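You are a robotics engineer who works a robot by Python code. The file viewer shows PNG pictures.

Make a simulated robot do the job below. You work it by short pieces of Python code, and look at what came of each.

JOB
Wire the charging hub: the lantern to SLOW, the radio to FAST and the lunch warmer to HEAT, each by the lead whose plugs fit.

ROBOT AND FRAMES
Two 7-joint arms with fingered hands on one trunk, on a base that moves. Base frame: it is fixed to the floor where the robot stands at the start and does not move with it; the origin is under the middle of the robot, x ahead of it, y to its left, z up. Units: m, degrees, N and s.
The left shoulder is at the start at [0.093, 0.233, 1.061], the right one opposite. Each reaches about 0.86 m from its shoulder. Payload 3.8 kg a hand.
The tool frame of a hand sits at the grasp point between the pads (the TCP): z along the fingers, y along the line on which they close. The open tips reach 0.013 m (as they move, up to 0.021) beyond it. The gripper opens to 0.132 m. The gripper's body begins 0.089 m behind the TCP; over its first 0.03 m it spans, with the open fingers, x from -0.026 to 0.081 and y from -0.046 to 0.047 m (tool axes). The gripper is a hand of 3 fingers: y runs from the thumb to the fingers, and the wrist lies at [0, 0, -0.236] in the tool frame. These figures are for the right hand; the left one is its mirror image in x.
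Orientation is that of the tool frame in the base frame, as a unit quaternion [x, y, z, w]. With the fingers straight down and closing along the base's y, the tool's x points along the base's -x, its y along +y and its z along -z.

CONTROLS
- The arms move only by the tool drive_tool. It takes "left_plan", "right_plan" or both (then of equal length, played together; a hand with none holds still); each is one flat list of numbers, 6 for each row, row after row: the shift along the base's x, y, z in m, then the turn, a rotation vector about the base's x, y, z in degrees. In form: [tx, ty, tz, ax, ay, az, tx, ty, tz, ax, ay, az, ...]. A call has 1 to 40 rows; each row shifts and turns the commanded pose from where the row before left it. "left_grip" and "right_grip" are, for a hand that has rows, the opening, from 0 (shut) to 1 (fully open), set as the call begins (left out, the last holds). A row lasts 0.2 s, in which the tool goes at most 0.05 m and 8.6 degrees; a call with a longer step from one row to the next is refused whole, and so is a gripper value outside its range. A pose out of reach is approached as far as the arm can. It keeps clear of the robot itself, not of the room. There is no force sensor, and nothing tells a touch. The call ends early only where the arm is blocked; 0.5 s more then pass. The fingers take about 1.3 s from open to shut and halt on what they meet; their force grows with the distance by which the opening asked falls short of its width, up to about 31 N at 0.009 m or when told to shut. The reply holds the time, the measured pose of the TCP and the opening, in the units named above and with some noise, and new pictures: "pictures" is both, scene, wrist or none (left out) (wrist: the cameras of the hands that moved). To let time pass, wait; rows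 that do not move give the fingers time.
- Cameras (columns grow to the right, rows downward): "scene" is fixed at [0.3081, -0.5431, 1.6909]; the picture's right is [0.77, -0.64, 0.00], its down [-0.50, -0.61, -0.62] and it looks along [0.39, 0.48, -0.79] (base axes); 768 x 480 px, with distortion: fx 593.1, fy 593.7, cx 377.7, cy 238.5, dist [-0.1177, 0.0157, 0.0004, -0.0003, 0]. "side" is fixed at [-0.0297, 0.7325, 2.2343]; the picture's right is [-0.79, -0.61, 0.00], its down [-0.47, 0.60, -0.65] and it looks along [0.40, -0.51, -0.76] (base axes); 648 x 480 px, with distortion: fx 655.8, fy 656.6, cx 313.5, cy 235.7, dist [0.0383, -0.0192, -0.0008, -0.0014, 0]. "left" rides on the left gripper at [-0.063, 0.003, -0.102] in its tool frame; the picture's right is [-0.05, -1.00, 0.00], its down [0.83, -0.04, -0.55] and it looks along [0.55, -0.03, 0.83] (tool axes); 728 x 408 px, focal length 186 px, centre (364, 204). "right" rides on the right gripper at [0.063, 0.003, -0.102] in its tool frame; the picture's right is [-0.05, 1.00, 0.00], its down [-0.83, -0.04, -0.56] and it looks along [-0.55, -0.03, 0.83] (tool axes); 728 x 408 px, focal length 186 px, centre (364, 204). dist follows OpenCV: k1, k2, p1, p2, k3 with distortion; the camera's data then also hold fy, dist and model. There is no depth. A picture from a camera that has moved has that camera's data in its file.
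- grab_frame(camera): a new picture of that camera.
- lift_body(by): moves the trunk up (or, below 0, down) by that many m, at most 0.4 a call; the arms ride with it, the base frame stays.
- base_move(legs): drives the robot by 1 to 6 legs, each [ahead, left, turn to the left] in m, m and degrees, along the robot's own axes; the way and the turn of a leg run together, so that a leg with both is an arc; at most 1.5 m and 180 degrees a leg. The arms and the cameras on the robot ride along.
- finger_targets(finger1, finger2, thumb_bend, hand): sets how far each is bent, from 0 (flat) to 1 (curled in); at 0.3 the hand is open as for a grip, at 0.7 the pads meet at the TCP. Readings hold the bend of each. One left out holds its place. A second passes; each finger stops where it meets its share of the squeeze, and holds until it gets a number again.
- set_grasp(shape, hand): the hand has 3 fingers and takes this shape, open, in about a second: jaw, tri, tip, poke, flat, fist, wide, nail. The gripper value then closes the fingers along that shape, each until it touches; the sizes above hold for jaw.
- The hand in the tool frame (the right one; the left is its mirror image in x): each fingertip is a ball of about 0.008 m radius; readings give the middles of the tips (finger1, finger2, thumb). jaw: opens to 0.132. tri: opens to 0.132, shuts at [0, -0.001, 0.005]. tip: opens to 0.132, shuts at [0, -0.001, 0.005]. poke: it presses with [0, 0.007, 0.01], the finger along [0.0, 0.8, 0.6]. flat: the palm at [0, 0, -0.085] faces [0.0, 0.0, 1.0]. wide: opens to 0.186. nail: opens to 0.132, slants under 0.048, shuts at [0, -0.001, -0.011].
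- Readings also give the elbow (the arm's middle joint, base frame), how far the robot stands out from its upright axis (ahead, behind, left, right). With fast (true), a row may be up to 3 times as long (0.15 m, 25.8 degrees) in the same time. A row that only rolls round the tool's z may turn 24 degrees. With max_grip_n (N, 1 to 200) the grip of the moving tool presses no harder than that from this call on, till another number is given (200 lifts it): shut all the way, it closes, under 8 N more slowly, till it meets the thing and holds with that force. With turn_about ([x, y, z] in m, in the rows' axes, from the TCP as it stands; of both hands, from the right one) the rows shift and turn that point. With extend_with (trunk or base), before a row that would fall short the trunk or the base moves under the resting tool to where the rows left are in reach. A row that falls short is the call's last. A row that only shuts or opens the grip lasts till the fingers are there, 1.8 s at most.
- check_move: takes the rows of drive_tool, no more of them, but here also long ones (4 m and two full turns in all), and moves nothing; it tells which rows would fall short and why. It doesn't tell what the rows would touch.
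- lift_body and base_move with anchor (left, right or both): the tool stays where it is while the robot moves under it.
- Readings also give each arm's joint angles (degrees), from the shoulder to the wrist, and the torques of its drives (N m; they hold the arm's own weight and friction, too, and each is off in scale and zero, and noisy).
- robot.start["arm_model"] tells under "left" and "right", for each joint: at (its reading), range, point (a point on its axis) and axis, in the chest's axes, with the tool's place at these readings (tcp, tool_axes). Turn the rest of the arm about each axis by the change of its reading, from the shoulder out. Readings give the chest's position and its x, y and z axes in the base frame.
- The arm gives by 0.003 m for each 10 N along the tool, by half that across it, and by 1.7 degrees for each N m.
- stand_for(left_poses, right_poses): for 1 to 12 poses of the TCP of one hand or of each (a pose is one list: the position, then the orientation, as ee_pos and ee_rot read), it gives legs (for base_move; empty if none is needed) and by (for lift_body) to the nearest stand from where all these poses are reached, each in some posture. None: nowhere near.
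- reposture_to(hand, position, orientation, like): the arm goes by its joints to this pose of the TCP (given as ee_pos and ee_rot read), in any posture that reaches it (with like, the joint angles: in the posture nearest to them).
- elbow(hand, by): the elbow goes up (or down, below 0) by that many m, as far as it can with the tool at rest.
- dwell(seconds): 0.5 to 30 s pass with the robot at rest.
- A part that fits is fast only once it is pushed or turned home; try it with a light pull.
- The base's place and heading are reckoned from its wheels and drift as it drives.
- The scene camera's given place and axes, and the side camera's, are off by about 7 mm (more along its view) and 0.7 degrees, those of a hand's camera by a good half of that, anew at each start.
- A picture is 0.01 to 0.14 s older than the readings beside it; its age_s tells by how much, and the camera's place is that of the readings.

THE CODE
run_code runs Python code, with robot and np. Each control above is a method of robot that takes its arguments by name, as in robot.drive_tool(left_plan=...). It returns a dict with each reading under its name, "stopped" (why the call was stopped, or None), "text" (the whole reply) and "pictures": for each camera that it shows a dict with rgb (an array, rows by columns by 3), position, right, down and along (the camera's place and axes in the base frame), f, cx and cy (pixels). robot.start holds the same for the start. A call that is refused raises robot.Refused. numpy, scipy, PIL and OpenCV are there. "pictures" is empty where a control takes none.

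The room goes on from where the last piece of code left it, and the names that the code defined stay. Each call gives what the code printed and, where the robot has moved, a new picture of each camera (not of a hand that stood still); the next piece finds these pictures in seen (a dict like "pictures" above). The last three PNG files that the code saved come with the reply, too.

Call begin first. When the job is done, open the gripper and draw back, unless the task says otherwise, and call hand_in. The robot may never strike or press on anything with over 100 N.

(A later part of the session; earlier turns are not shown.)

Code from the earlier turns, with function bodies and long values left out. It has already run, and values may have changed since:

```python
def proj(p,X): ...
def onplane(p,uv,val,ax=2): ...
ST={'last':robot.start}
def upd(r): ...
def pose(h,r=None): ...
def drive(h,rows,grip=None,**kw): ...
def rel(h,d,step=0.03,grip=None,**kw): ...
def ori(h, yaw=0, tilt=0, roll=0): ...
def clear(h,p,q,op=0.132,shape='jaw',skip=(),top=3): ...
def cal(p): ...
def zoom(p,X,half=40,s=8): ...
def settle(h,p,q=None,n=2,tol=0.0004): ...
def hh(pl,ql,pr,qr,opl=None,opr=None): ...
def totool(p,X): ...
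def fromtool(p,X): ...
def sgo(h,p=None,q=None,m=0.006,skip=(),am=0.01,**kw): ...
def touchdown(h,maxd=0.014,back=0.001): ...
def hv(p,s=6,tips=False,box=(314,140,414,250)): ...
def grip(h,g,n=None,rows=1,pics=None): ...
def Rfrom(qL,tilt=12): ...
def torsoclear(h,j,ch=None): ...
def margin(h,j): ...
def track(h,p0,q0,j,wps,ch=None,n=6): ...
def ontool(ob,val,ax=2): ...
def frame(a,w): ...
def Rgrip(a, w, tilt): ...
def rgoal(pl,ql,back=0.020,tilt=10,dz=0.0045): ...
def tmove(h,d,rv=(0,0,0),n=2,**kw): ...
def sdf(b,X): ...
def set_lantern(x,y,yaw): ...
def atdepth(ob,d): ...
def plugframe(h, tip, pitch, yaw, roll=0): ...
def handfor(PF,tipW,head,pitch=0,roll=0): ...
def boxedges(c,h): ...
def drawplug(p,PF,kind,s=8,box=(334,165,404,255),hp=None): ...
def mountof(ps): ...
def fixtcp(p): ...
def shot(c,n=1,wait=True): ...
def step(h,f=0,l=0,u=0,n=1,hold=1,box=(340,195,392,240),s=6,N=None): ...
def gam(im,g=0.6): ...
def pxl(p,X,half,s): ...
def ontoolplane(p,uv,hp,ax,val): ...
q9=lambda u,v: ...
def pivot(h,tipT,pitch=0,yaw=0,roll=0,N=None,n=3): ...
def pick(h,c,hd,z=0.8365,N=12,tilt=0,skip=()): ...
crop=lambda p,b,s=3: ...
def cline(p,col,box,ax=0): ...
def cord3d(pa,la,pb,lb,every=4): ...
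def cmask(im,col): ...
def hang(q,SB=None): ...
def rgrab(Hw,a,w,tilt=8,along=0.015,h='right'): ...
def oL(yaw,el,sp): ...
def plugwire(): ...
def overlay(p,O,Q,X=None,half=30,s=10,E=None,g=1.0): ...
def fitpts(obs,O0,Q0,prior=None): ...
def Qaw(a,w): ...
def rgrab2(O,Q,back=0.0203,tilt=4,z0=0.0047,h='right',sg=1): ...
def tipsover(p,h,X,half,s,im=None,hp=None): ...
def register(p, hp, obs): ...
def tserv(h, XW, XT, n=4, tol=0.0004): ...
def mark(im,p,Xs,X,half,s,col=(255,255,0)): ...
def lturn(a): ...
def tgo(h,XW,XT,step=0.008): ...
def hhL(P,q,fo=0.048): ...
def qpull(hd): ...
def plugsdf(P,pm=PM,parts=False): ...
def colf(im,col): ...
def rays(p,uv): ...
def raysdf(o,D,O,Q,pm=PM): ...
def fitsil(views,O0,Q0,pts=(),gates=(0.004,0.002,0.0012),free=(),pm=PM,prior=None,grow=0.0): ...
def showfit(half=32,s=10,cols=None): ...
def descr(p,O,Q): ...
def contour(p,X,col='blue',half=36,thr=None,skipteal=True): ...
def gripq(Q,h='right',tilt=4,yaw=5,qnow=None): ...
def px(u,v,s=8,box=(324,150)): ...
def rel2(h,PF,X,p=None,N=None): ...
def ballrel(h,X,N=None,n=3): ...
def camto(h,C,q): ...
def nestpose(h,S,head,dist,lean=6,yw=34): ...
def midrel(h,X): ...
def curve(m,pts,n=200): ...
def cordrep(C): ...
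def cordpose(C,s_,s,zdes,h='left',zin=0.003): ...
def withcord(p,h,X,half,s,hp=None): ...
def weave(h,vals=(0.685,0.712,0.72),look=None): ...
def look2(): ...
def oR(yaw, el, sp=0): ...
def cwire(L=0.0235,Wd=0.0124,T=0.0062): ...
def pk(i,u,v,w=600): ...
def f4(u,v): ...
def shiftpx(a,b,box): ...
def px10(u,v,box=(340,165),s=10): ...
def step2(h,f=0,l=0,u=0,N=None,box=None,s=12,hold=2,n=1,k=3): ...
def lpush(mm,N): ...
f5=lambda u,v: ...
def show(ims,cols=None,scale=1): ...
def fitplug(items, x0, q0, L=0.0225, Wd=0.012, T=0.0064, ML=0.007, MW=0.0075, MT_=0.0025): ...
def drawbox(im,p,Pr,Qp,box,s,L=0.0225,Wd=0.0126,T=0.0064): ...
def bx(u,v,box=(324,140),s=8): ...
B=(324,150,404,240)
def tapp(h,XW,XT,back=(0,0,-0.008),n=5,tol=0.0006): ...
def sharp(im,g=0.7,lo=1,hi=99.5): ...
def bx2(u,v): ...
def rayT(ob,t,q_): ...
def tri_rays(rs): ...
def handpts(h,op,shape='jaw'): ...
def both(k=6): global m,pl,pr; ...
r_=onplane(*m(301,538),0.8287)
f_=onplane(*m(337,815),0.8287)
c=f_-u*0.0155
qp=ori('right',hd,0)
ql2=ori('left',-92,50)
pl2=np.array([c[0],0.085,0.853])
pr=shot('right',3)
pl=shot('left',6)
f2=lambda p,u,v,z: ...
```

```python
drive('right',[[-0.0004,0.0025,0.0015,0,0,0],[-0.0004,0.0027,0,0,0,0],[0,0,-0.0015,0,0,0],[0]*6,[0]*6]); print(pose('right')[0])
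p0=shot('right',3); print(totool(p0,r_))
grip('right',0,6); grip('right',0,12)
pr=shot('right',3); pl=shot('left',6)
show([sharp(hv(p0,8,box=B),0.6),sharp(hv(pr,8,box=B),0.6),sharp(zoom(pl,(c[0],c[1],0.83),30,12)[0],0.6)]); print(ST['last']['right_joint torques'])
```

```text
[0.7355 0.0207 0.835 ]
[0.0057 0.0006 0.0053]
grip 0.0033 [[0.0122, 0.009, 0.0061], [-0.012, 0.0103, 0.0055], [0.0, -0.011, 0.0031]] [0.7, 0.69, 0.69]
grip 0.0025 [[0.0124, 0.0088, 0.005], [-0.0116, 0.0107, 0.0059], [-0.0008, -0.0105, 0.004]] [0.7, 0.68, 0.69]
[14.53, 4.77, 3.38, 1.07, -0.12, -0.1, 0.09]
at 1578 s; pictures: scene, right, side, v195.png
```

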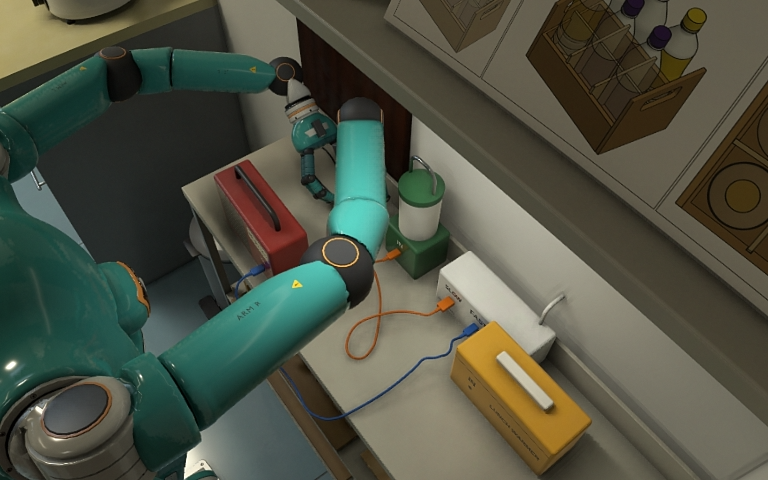

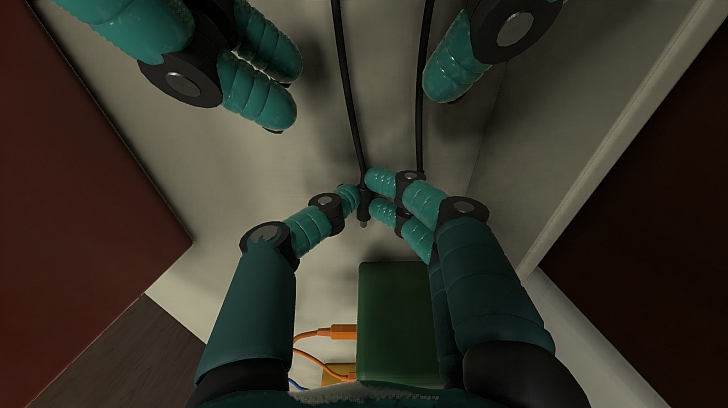

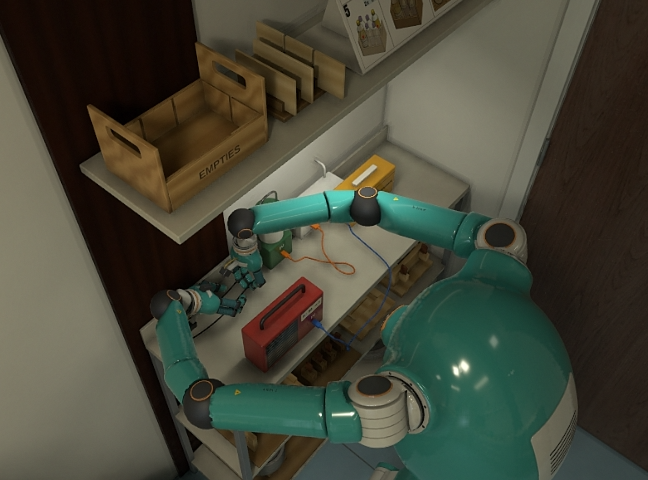

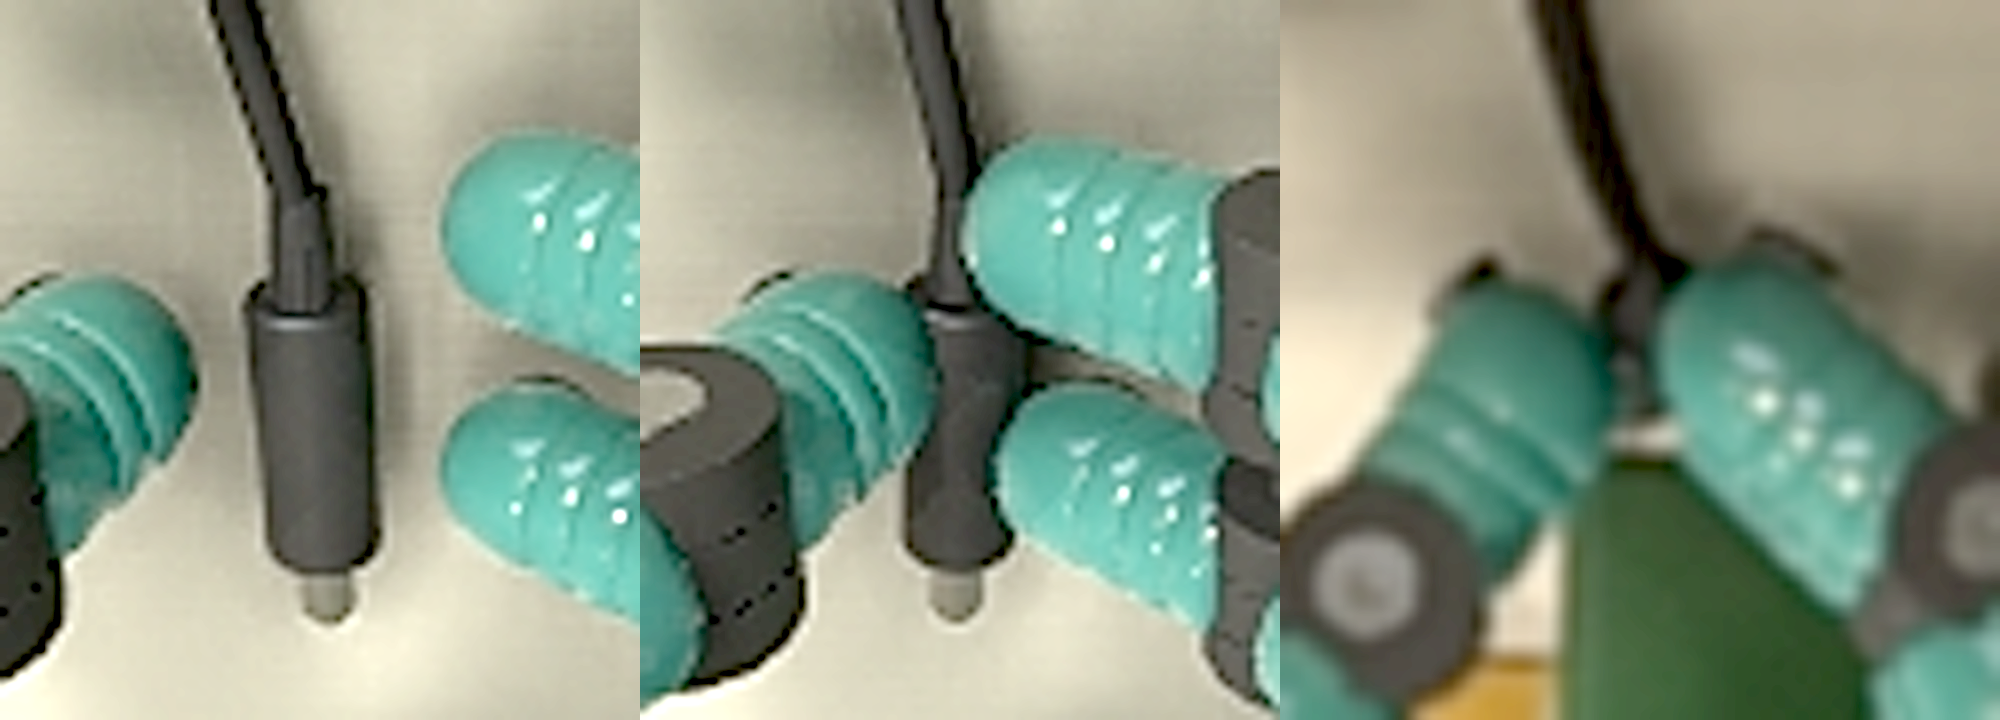

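```python
pB0=pr
rel('right',(0,0.002,0.025),step=0.006); upd(robot.dwell(seconds=1)); a=shot('right',3); pl=shot('left',5)
sgo('left',pl2+[-0.02,0.07,0.09],ql2,step=0.02); sgo('left',(0.68,0.24,1.05),ori('left',-90,35))
b=shot('right',3)
show([sharp(hv(a,8,box=B),0.6),sharp(hv(b,8,box=B),0.6),sharp(zoom(pl,pose('right')[0],30,12)[0],0.6)]); print(ST['last']['right_fingertips'],ST['last']['right_opening'])
```

```text
[[0.0121, 0.0029, 0.0038], [-0.0114, 0.0031, 0.0042], [0.0003, -0.004, 0.0022]] 0.0
at 1585 s; pictures: scene, right, left, side, v196.png
```

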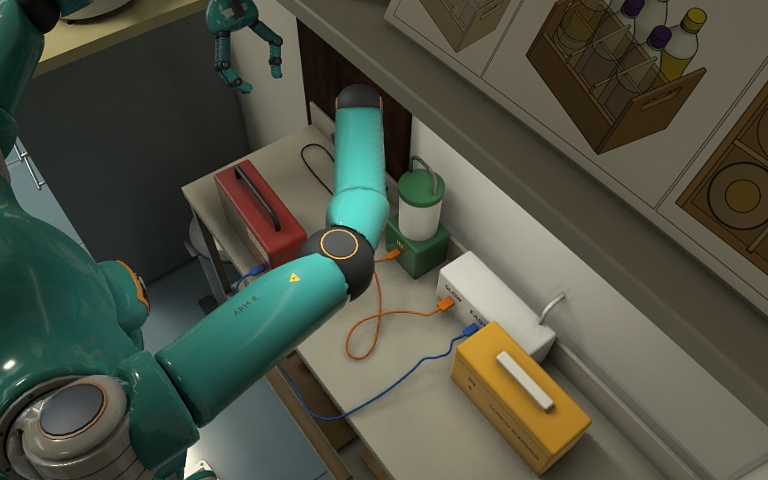

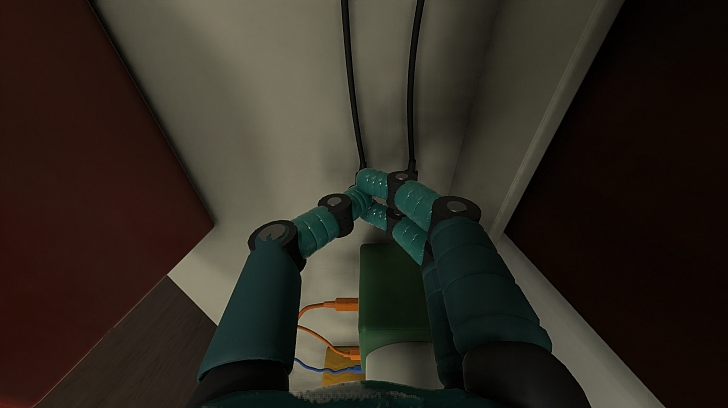

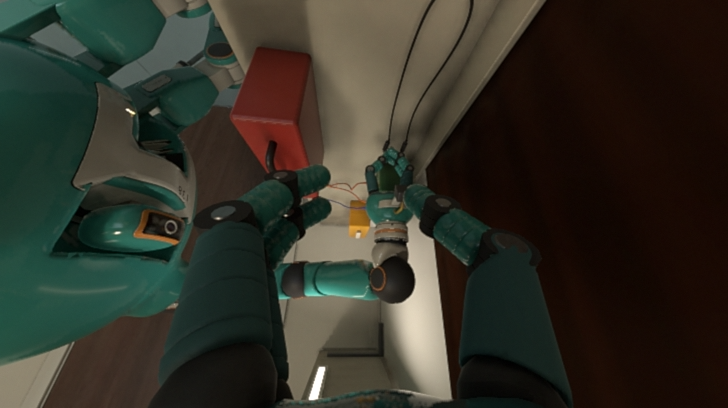

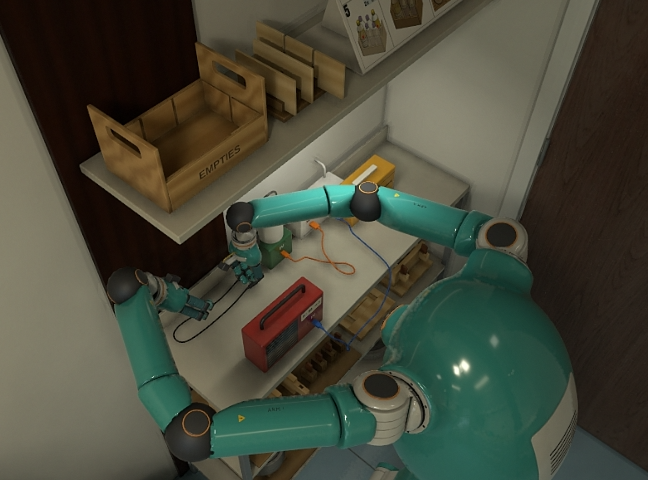

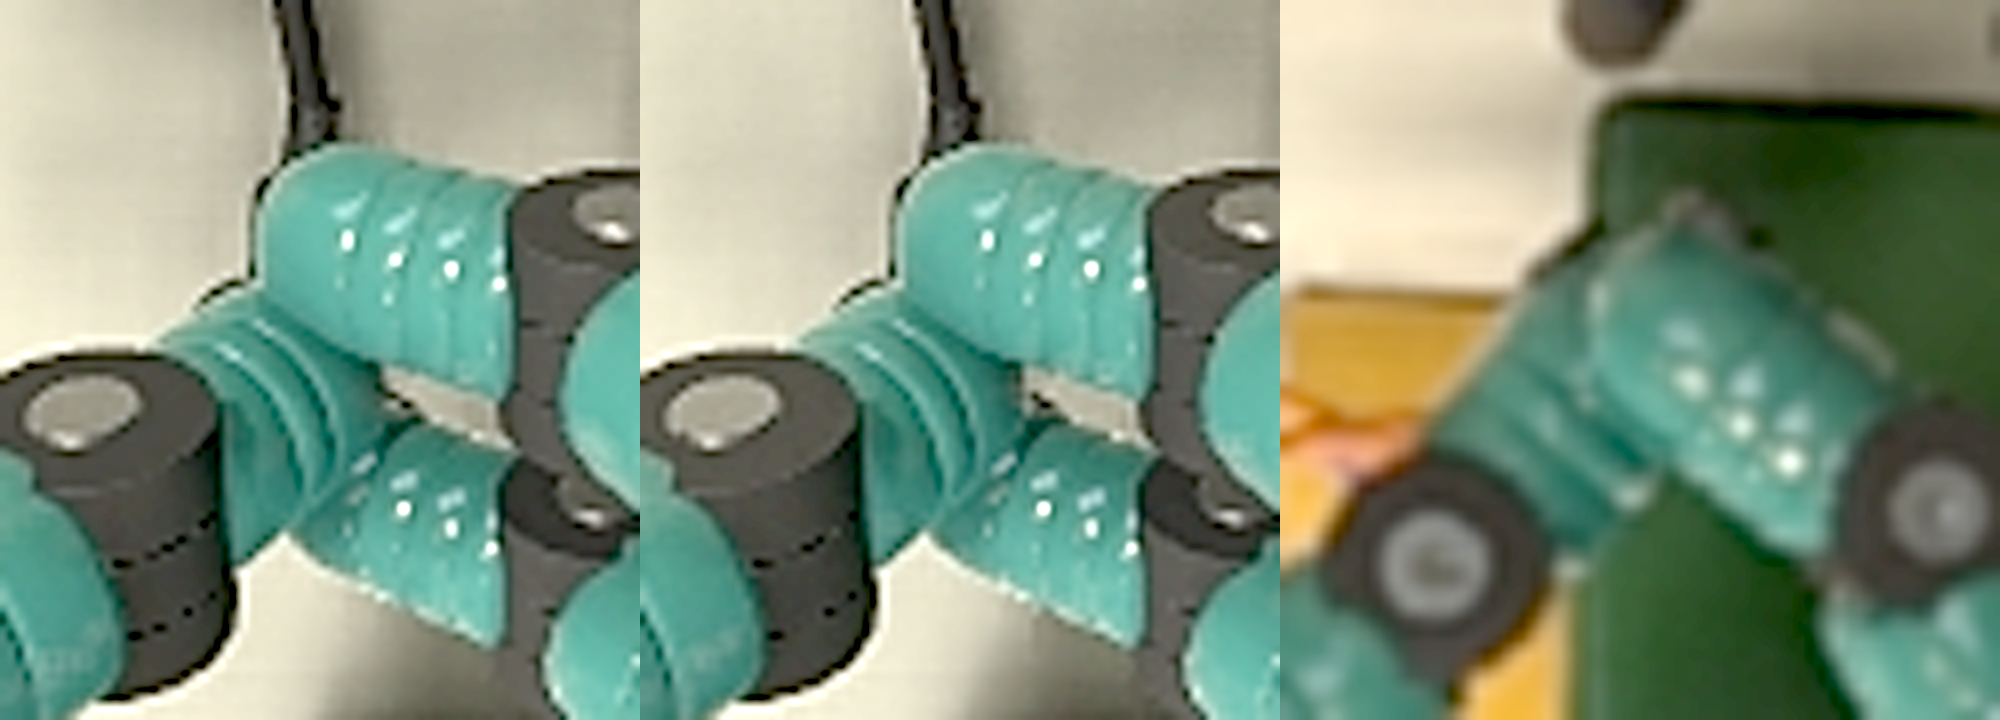

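```python
grip('right',0.2,5)
sgo('right',(0.70,0.02,0.90),ori('right',-91,0),step=0.02)
r=upd(robot.set_grasp(shape='nail',hand='right')); grip('right',0.155,5)
sgo('left',(0.69,0.17,0.97),ori('left',-90,50)); sgo('left',(0.70,0.085,0.90),ori('left',-90,58))
a=shot('left',6); pr=shot('right',3); print(ST['last']['right_fingertips'],ST['last']['right_opening'])
im,m=zoom(a,(0.70,0.02,0.93),80,7)
show([sharp(im,0.6),pr['rgb']])
```

```text
grip 0.0269 [[0.0119, 0.0208, 0.0049], [-0.0121, 0.021, 0.0054], [-0.0001, -0.0223, 0.0037]] [0.62, 0.62, 0.62]
grip 0.021 [[0.012, 0.0184, -0.0108], [-0.0118, 0.0179, -0.0104], [-0.0001, -0.0184, -0.0126]] [0.7, 0.7, 0.53]
goto err left [-0.0021 -0.0017 -0.0018] 0.43918982120838224
[[0.012, 0.0184, -0.0108], [-0.0118, 0.0179, -0.0104], [-0.0001, -0.0184, -0.0126]] 0.021
at 1596 s; pictures: scene, right, left, side, v197.png
```

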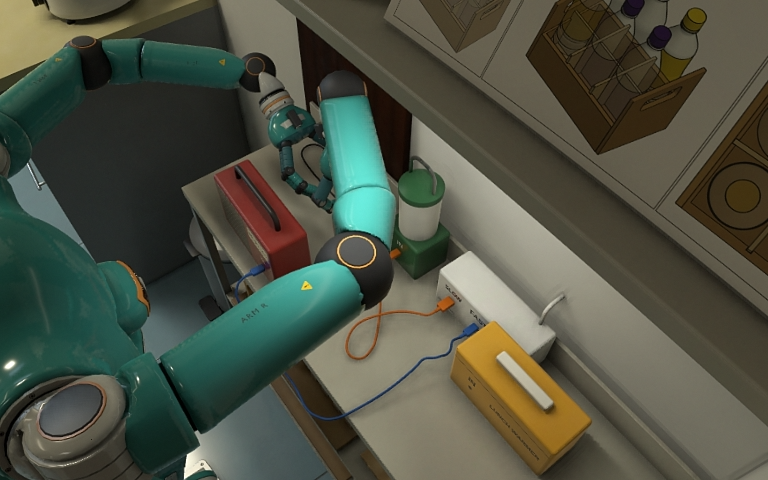

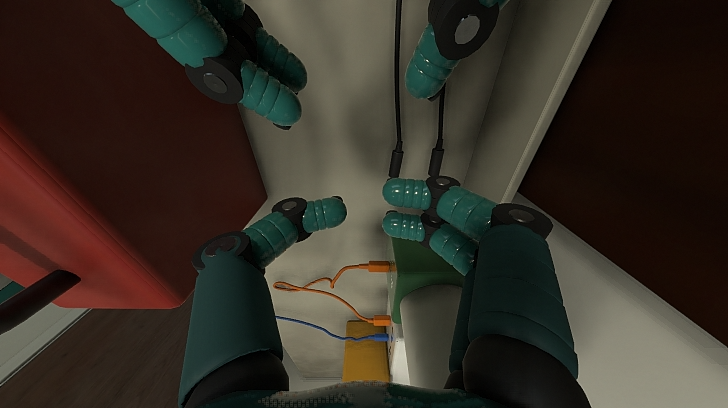

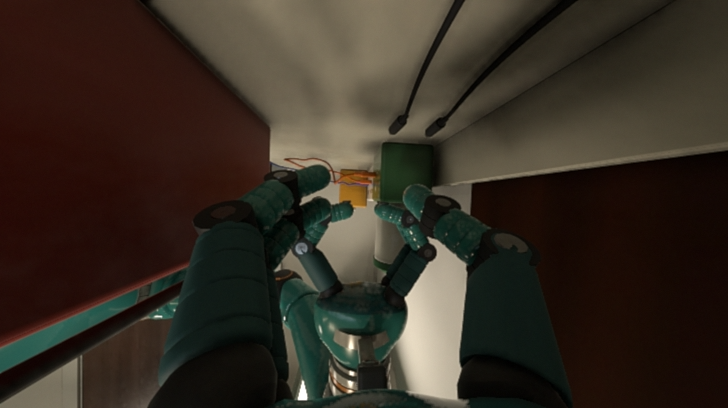

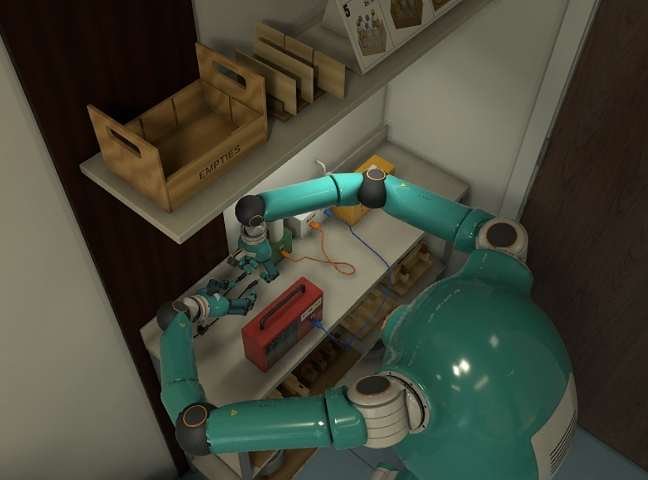

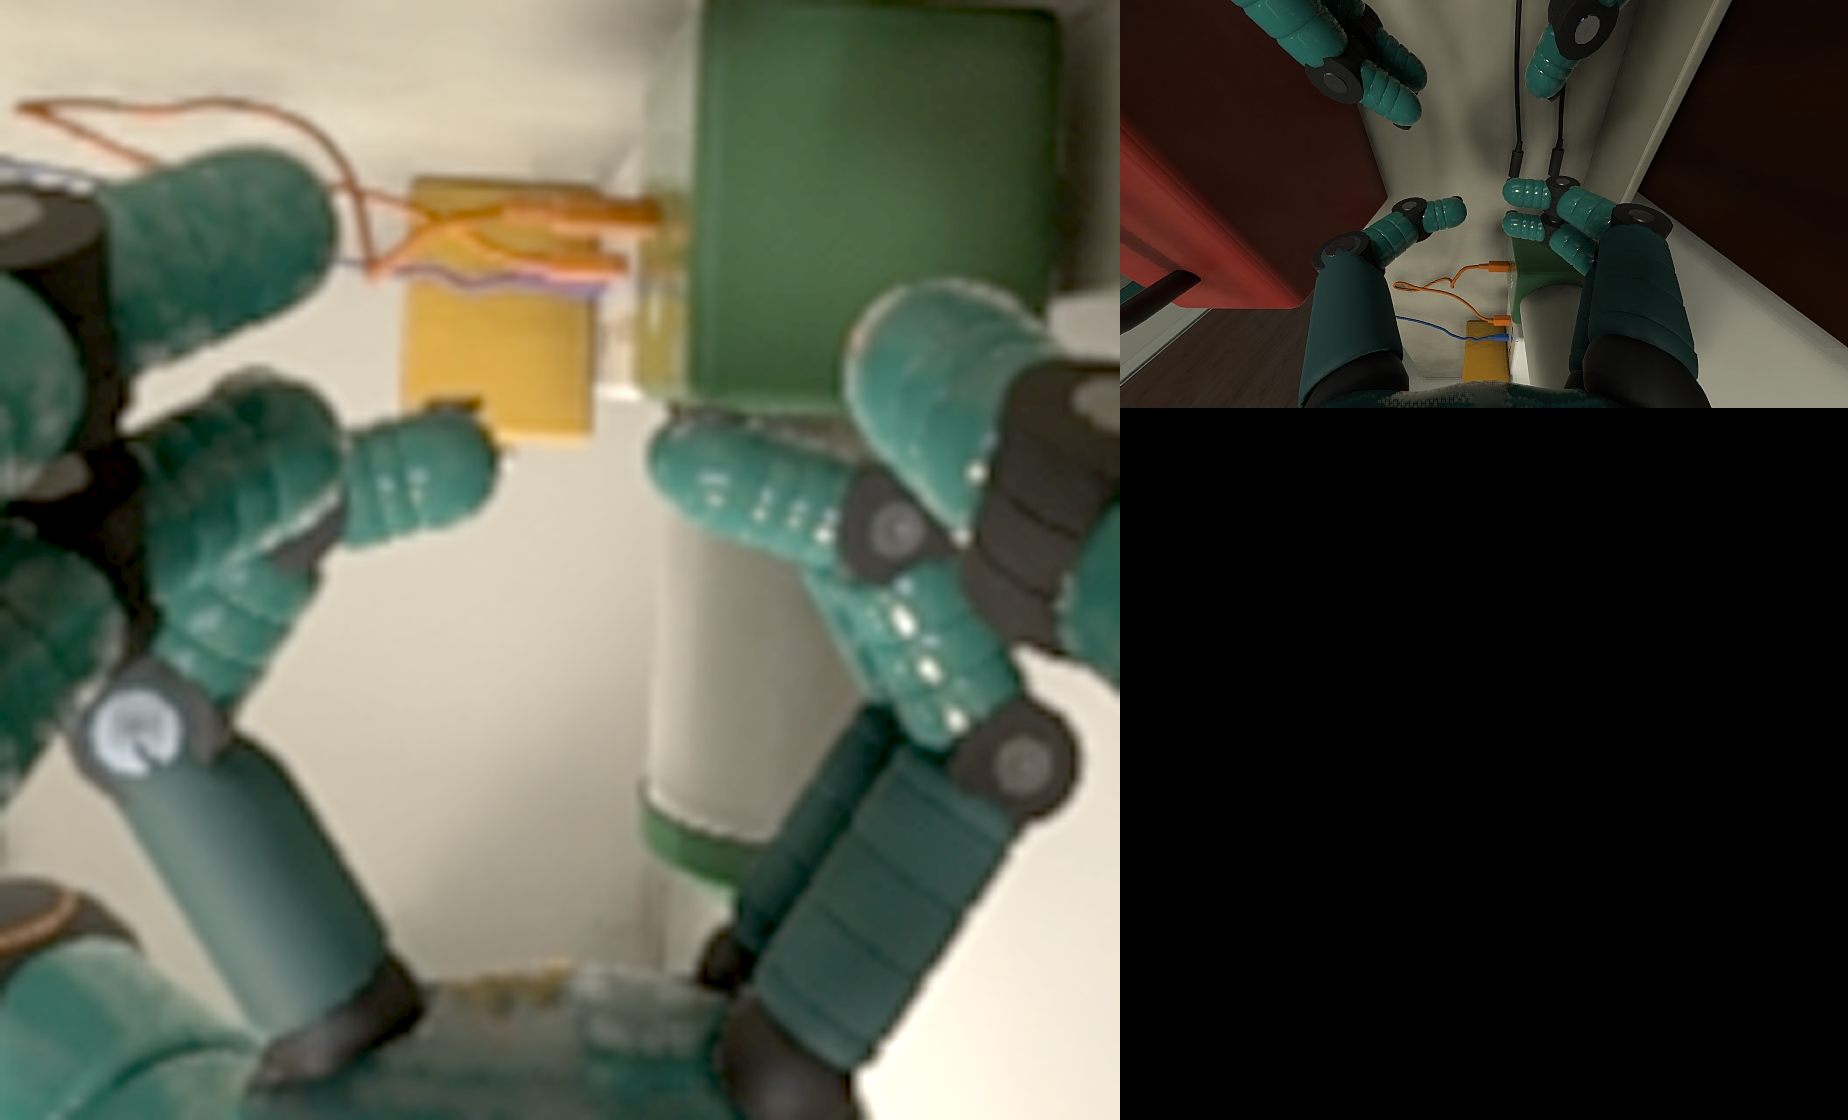

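```python
sgo('left',(0.69,0.17,0.97),ori('left',-90,50))
r=upd(robot.set_grasp(shape='jaw',hand='right')); grip('right',0.17,5)
sgo('right',(0.735,0.02,0.865),ori('right',-91,0),step=0.015)
p0=shot('right',3); im,m=zoom(p0,(0.735,0.015,0.824),35,12); show(sharp(im,0.6))
```

```text
goto err left [0.0021 0.0026 0.0006] 0.22955856805033129
grip 0.0216 [[0.0126, 0.0189, 0.0049], [-0.0117, 0.0183, 0.0057], [-0.0004, -0.0212, 0.0044]] [0.63, 0.63, 0.63]
at 1603 s; pictures: scene, right, left, side, v198.png
```

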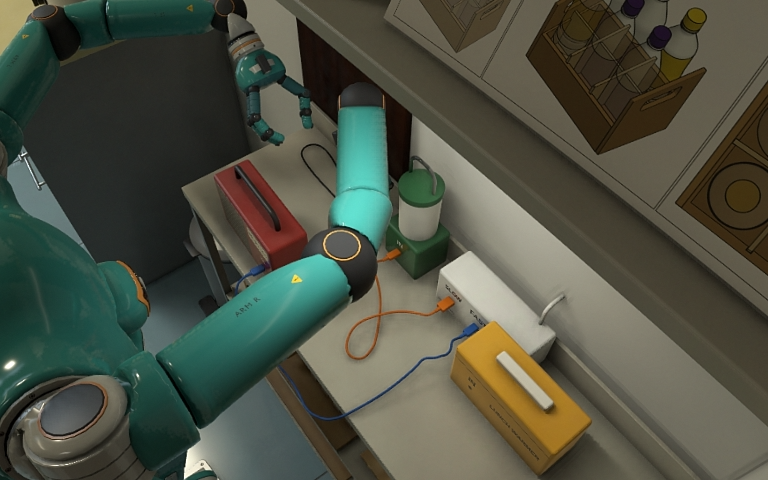

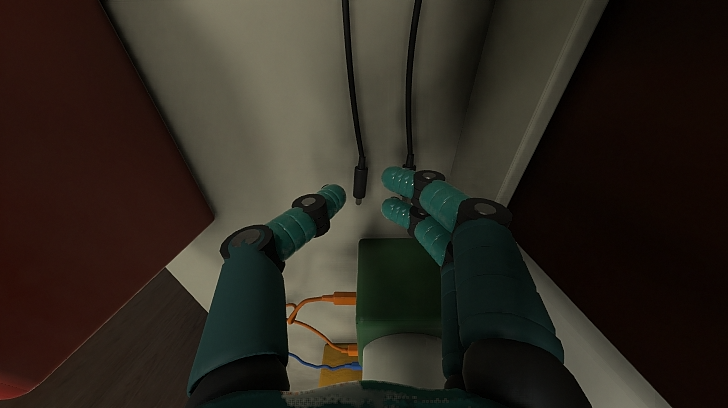

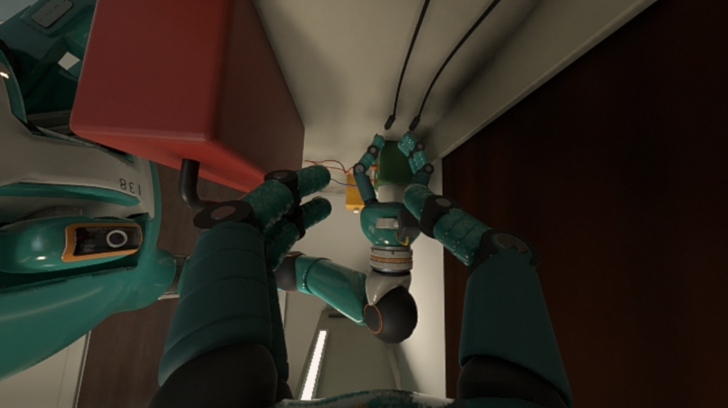

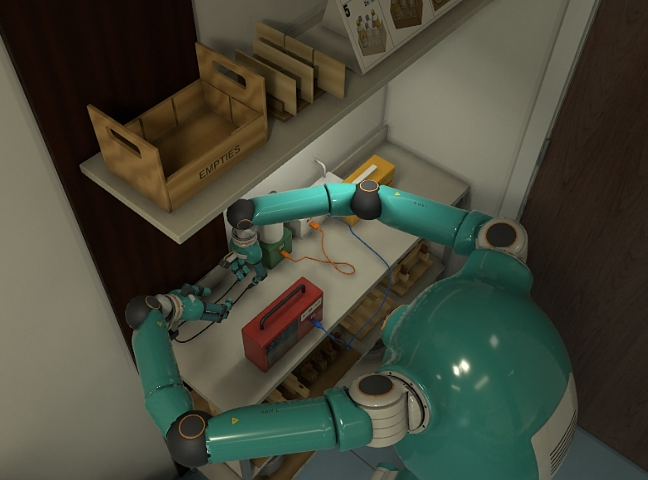

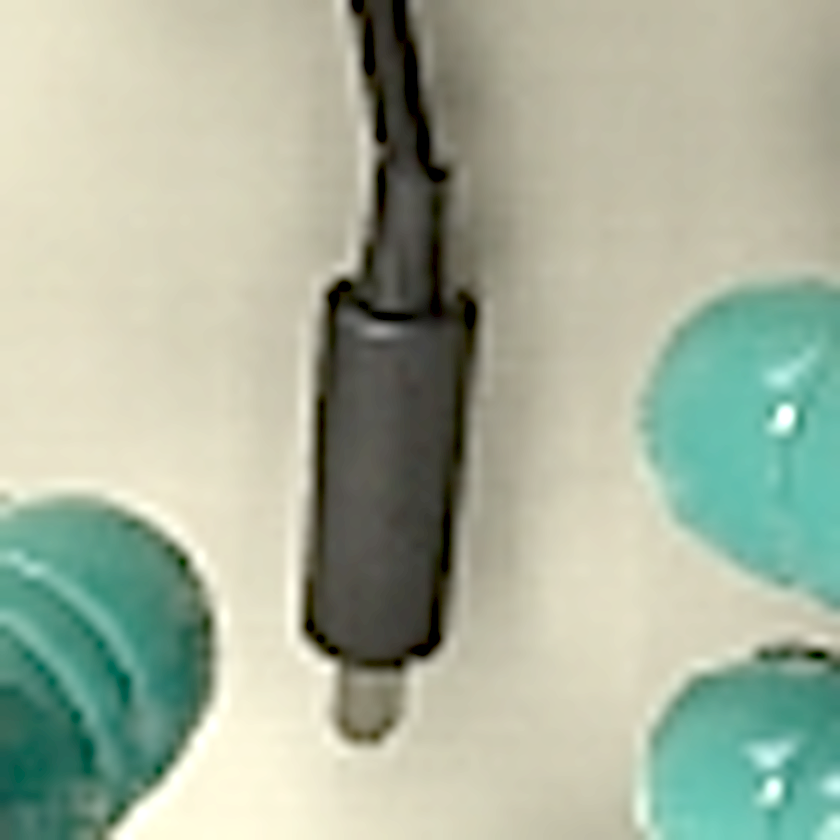

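```python
def barrel(m,rear,front,zt=0.8287):
    r_=onplane(*m(*rear),zt); f_=onplane(*m(*front),zt); d=f_-r_; hd=np.degrees(np.arctan2(d[1],d[0])); print(r_.round(4),f_.round(4),round(np.linalg.norm(d),4),round(hd,1)); return r_,f_,hd
r_,f_,hd=barrel(m,(397,335),(372,664)); c=(r_+f_)/2; qp=ori('right',hd,0)
sgo('right',(c[0],c[1],0.848),qp,step=0.01); sgo('right',(c[0],c[1],0.8365),qp,step=0.004,m=0.002)
grip('right',0,3)
sgo('right',(0.683,0.005,0.8375),ori('right',hd,0),step=0.006,m=0.002); a=shot('right',2)
grip('right',0.17); rel('right',(0,0,0.03),step=0.01)
r=upd(robot.set_grasp(shape='nail',hand='right')); grip('right',0.155,5)
p0=shot('right',3); im,m=zoom(p0,(0.685,0.005,0.824),35,12); show([sharp(im,0.6),sharp(hv(a,8,box=B),0.6)])
```

```text
[0.7329 0.0244 0.8287] [ 0.7295 -0.0006  0.8287] 0.0252 -97.8
grip 0.0029 [[0.0122, 0.0103, 0.0065], [-0.0114, 0.0089, 0.0066], [-0.0004, -0.0113, 0.0045]] [0.68, 0.69, 0.69]
grip 0.0216 [[0.0123, 0.0196, 0.0046], [-0.0124, 0.0191, 0.0059], [0.0005, -0.02, 0.0036]] [0.63, 0.63, 0.63]
grip 0.0208 [[0.0116, 0.0178, -0.0113], [-0.0115, 0.0187, -0.0107], [-0.0002, -0.0202, -0.0122]] [0.7, 0.7, 0.53]
at 1617 s; pictures: scene, right, side, v199.png
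```

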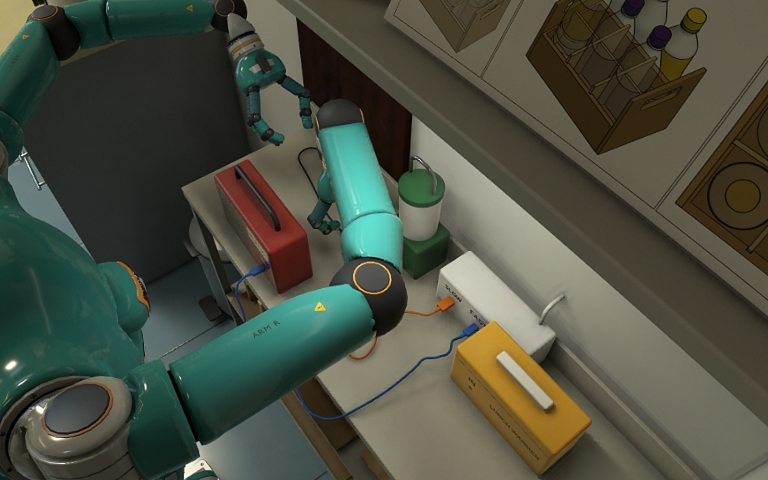

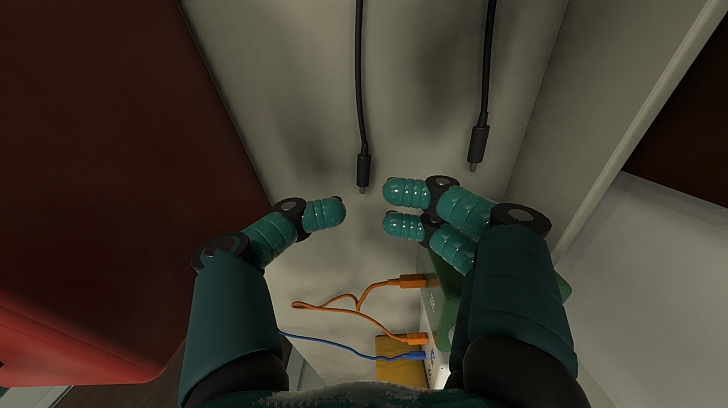

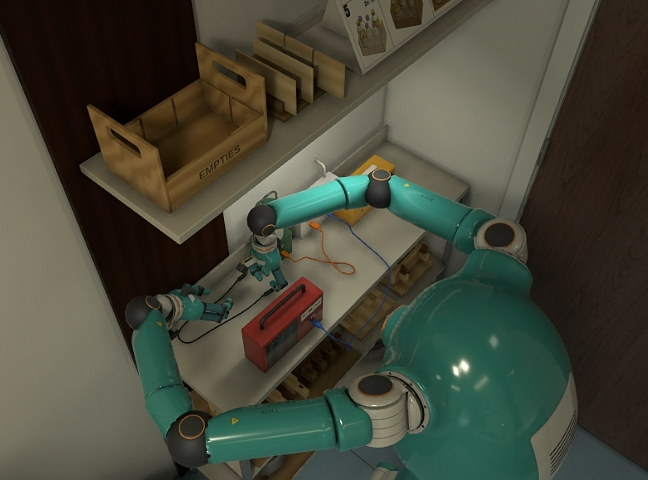

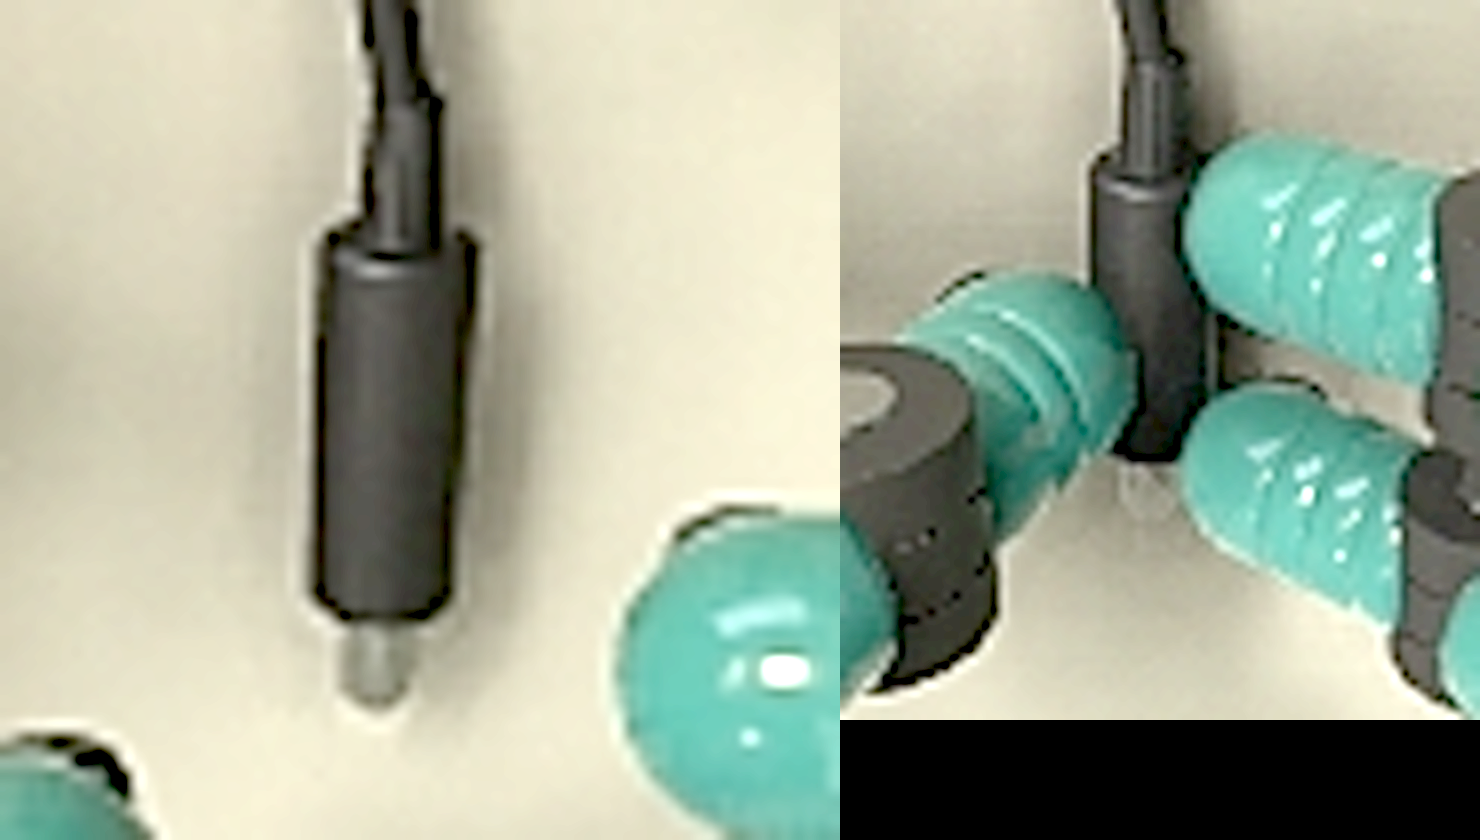

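```python
r_,f_,hd=barrel(m,(395,272),(380,622)); u=(f_-r_)/np.linalg.norm(f_-r_); c=f_-u*0.0155; qp=ori('right',hd,0)
print(clear('right',(c[0],c[1],0.82),qp,0.021,'nail'))
sgo('right',(c[0],c[1],0.838),qp,step=0.01,m=0.002)
pl2=np.array([c[0]+0.008,0.082,0.853]); ql2=ori('left',-97,50); print(hh(pl2,ql2,np.array([c[0],c[1],0.82]),qp),clear('left',pl2,ql2,0.046))
sgo('left',pl2,ql2,step=0.015)
rel('right',(0,0,-0.014),step=0.0035); upd(robot.dwell(seconds=0.6)); print(pose('right')[0],ST['last']['right_joint torques'])
pr=shot('right',3); pl=shot('left',6); B3=(324,160,404,250)
show([sharp(hv(pr,10,box=B3),0.6),sharp(zoom(pl,(c[0],c[1],0.83),38,12)[0],0.6)]); print(totool(pr,r_),totool(pr,f_))
```

```text
[0.6845 0.018  0.8287] [ 0.6789 -0.0066  0.8287] 0.0252 -102.7
[(0.0045, 'table'), (0.0153, 'radio'), (0.025, 'lbase')]
goto err right [ 0.0027 -0.0027 -0.0007] 0.3448635064163946
0.038766456967643415 [(0.0141, 'table'), (0.028, 'radio'), (0.0548, 'splash')]
goto err left [-0.0024 -0.0022  0.0002] 0.23143525653104888
[0.6843 0.0049 0.8243] [14.92, 5.02, 4.51, 1.51, -0.07, -0.06, 0.08]
[ 0.0122 -0.0037 -0.0043] [-0.013  -0.0037 -0.0044]
at 1624 s; pictures: scene, right, left, side, v200.png
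```

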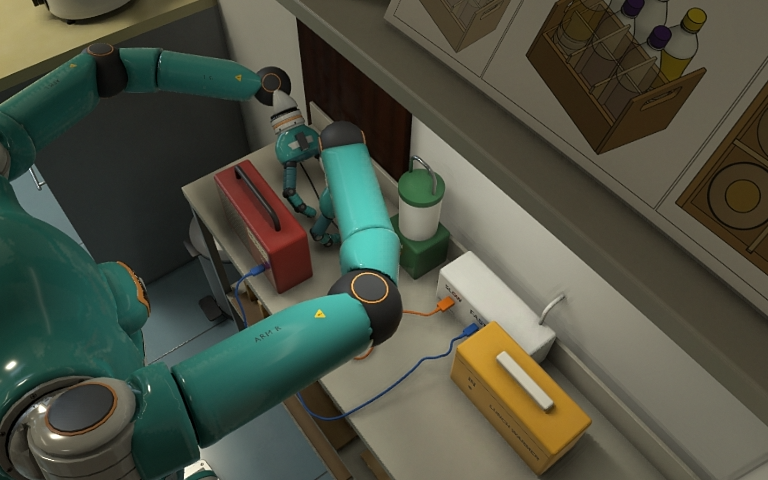

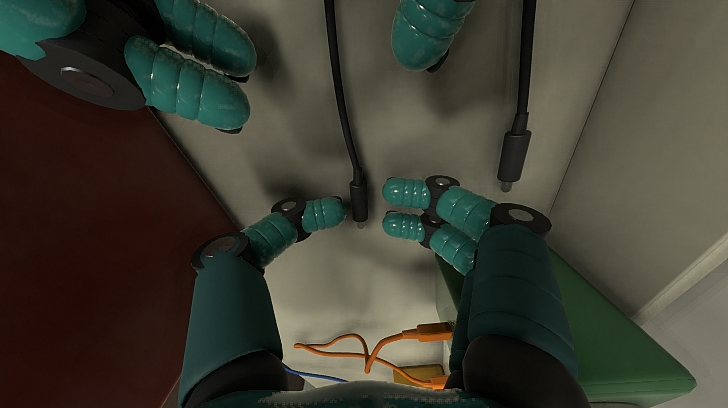

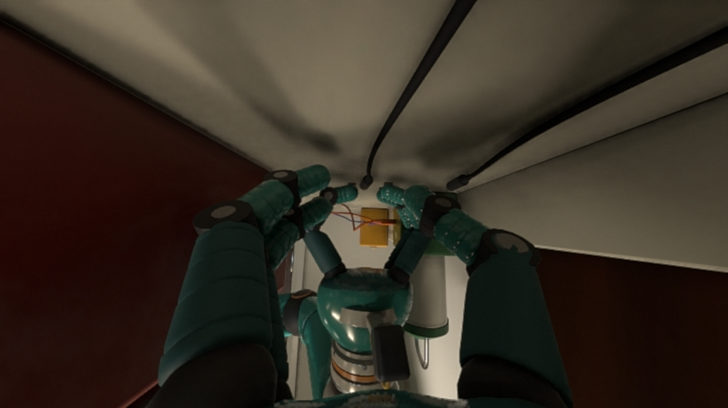

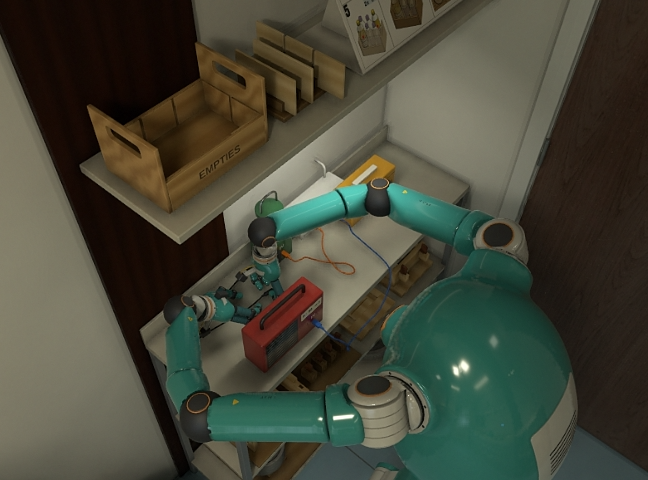

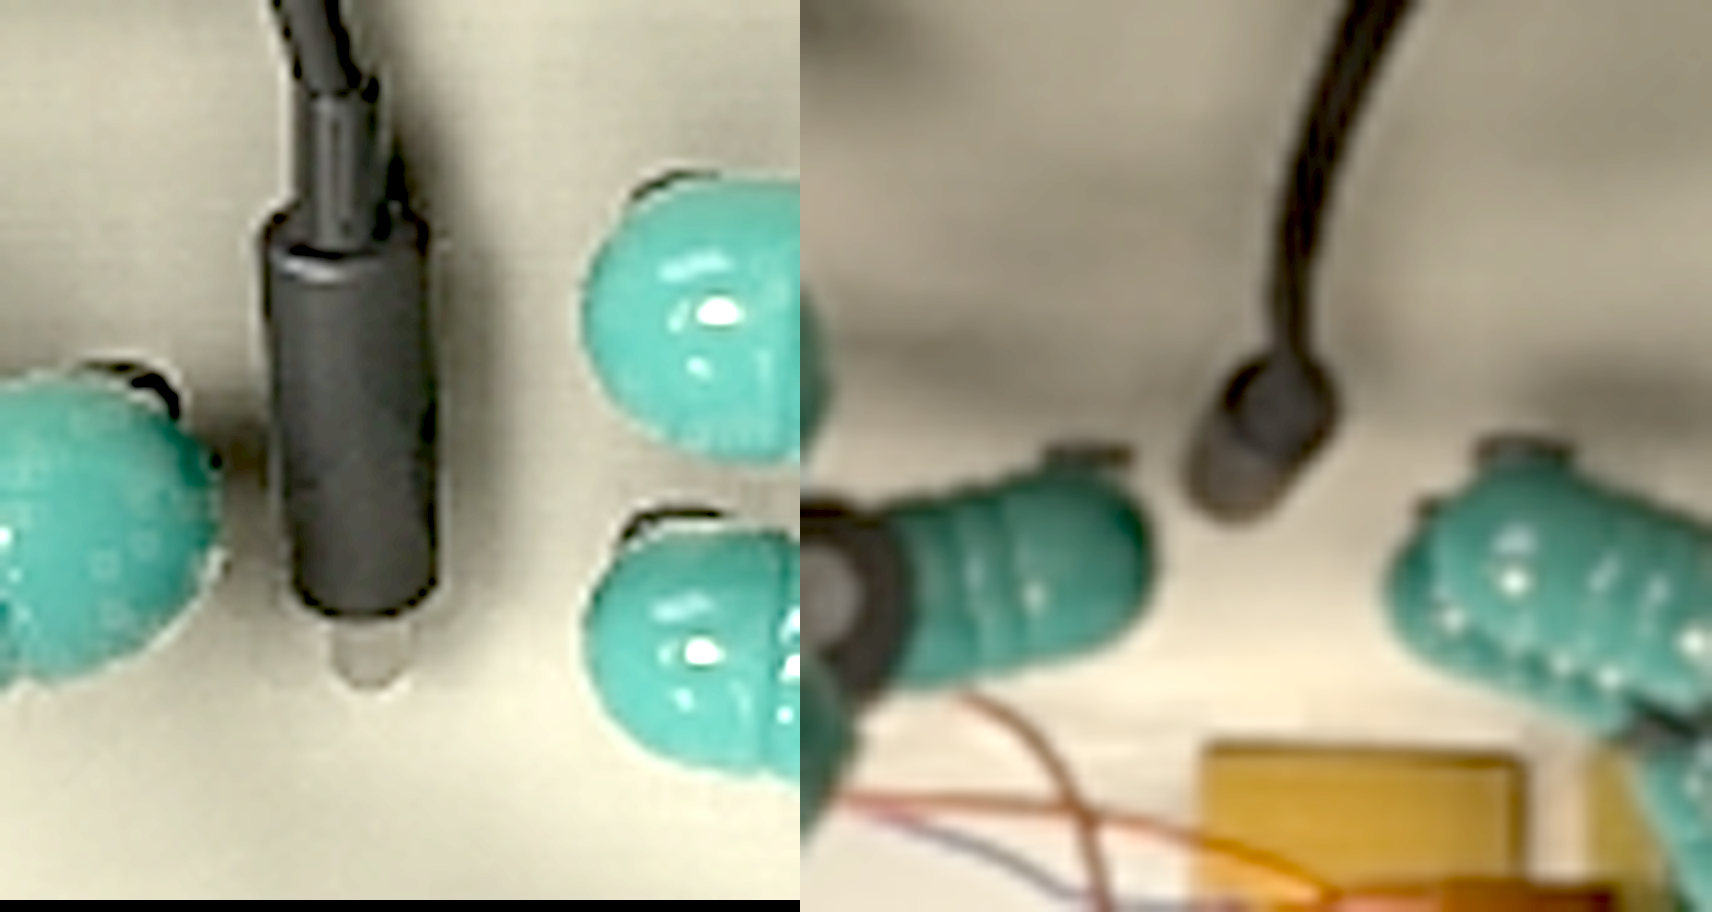

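```python
tmove('right',(0.0027,-0.0032,0.001),n=2); print(pose('right')[0])
for i in range(3):
    r=drive('right',[[0,0,-0.0018,0,0,0],[0]*6,[0]*6]); print(pose('right')[0],r['right_joint torques'])
pr=shot('right',3); pl=shot('left',6)
show([sharp(hv(pr,10,box=B3),0.6),sharp(zoom(pl,(c[0],c[1],0.83),38,12)[0],0.6)]); print(totool(pr,r_),totool(pr,f_))
```

```text
[0.6822 0.0103 0.8227]
[0.6816 0.0097 0.8213] [14.4, 4.7, 4.77, 1.77, -0.12, -0.08, 0.15]
[0.6818 0.0106 0.8204] [14.95, 4.69, 4.5, 1.53, -0.09, -0.06, 0.14]
[0.6807 0.0108 0.8182] [14.5, 4.89, 4.54, 1.75, -0.13, -0.07, 0.13]
[ 0.0082 -0.0002 -0.0119] [-0.017  -0.0001 -0.012 ]
at 1627 s; pictures: scene, right, side, v201.png
```

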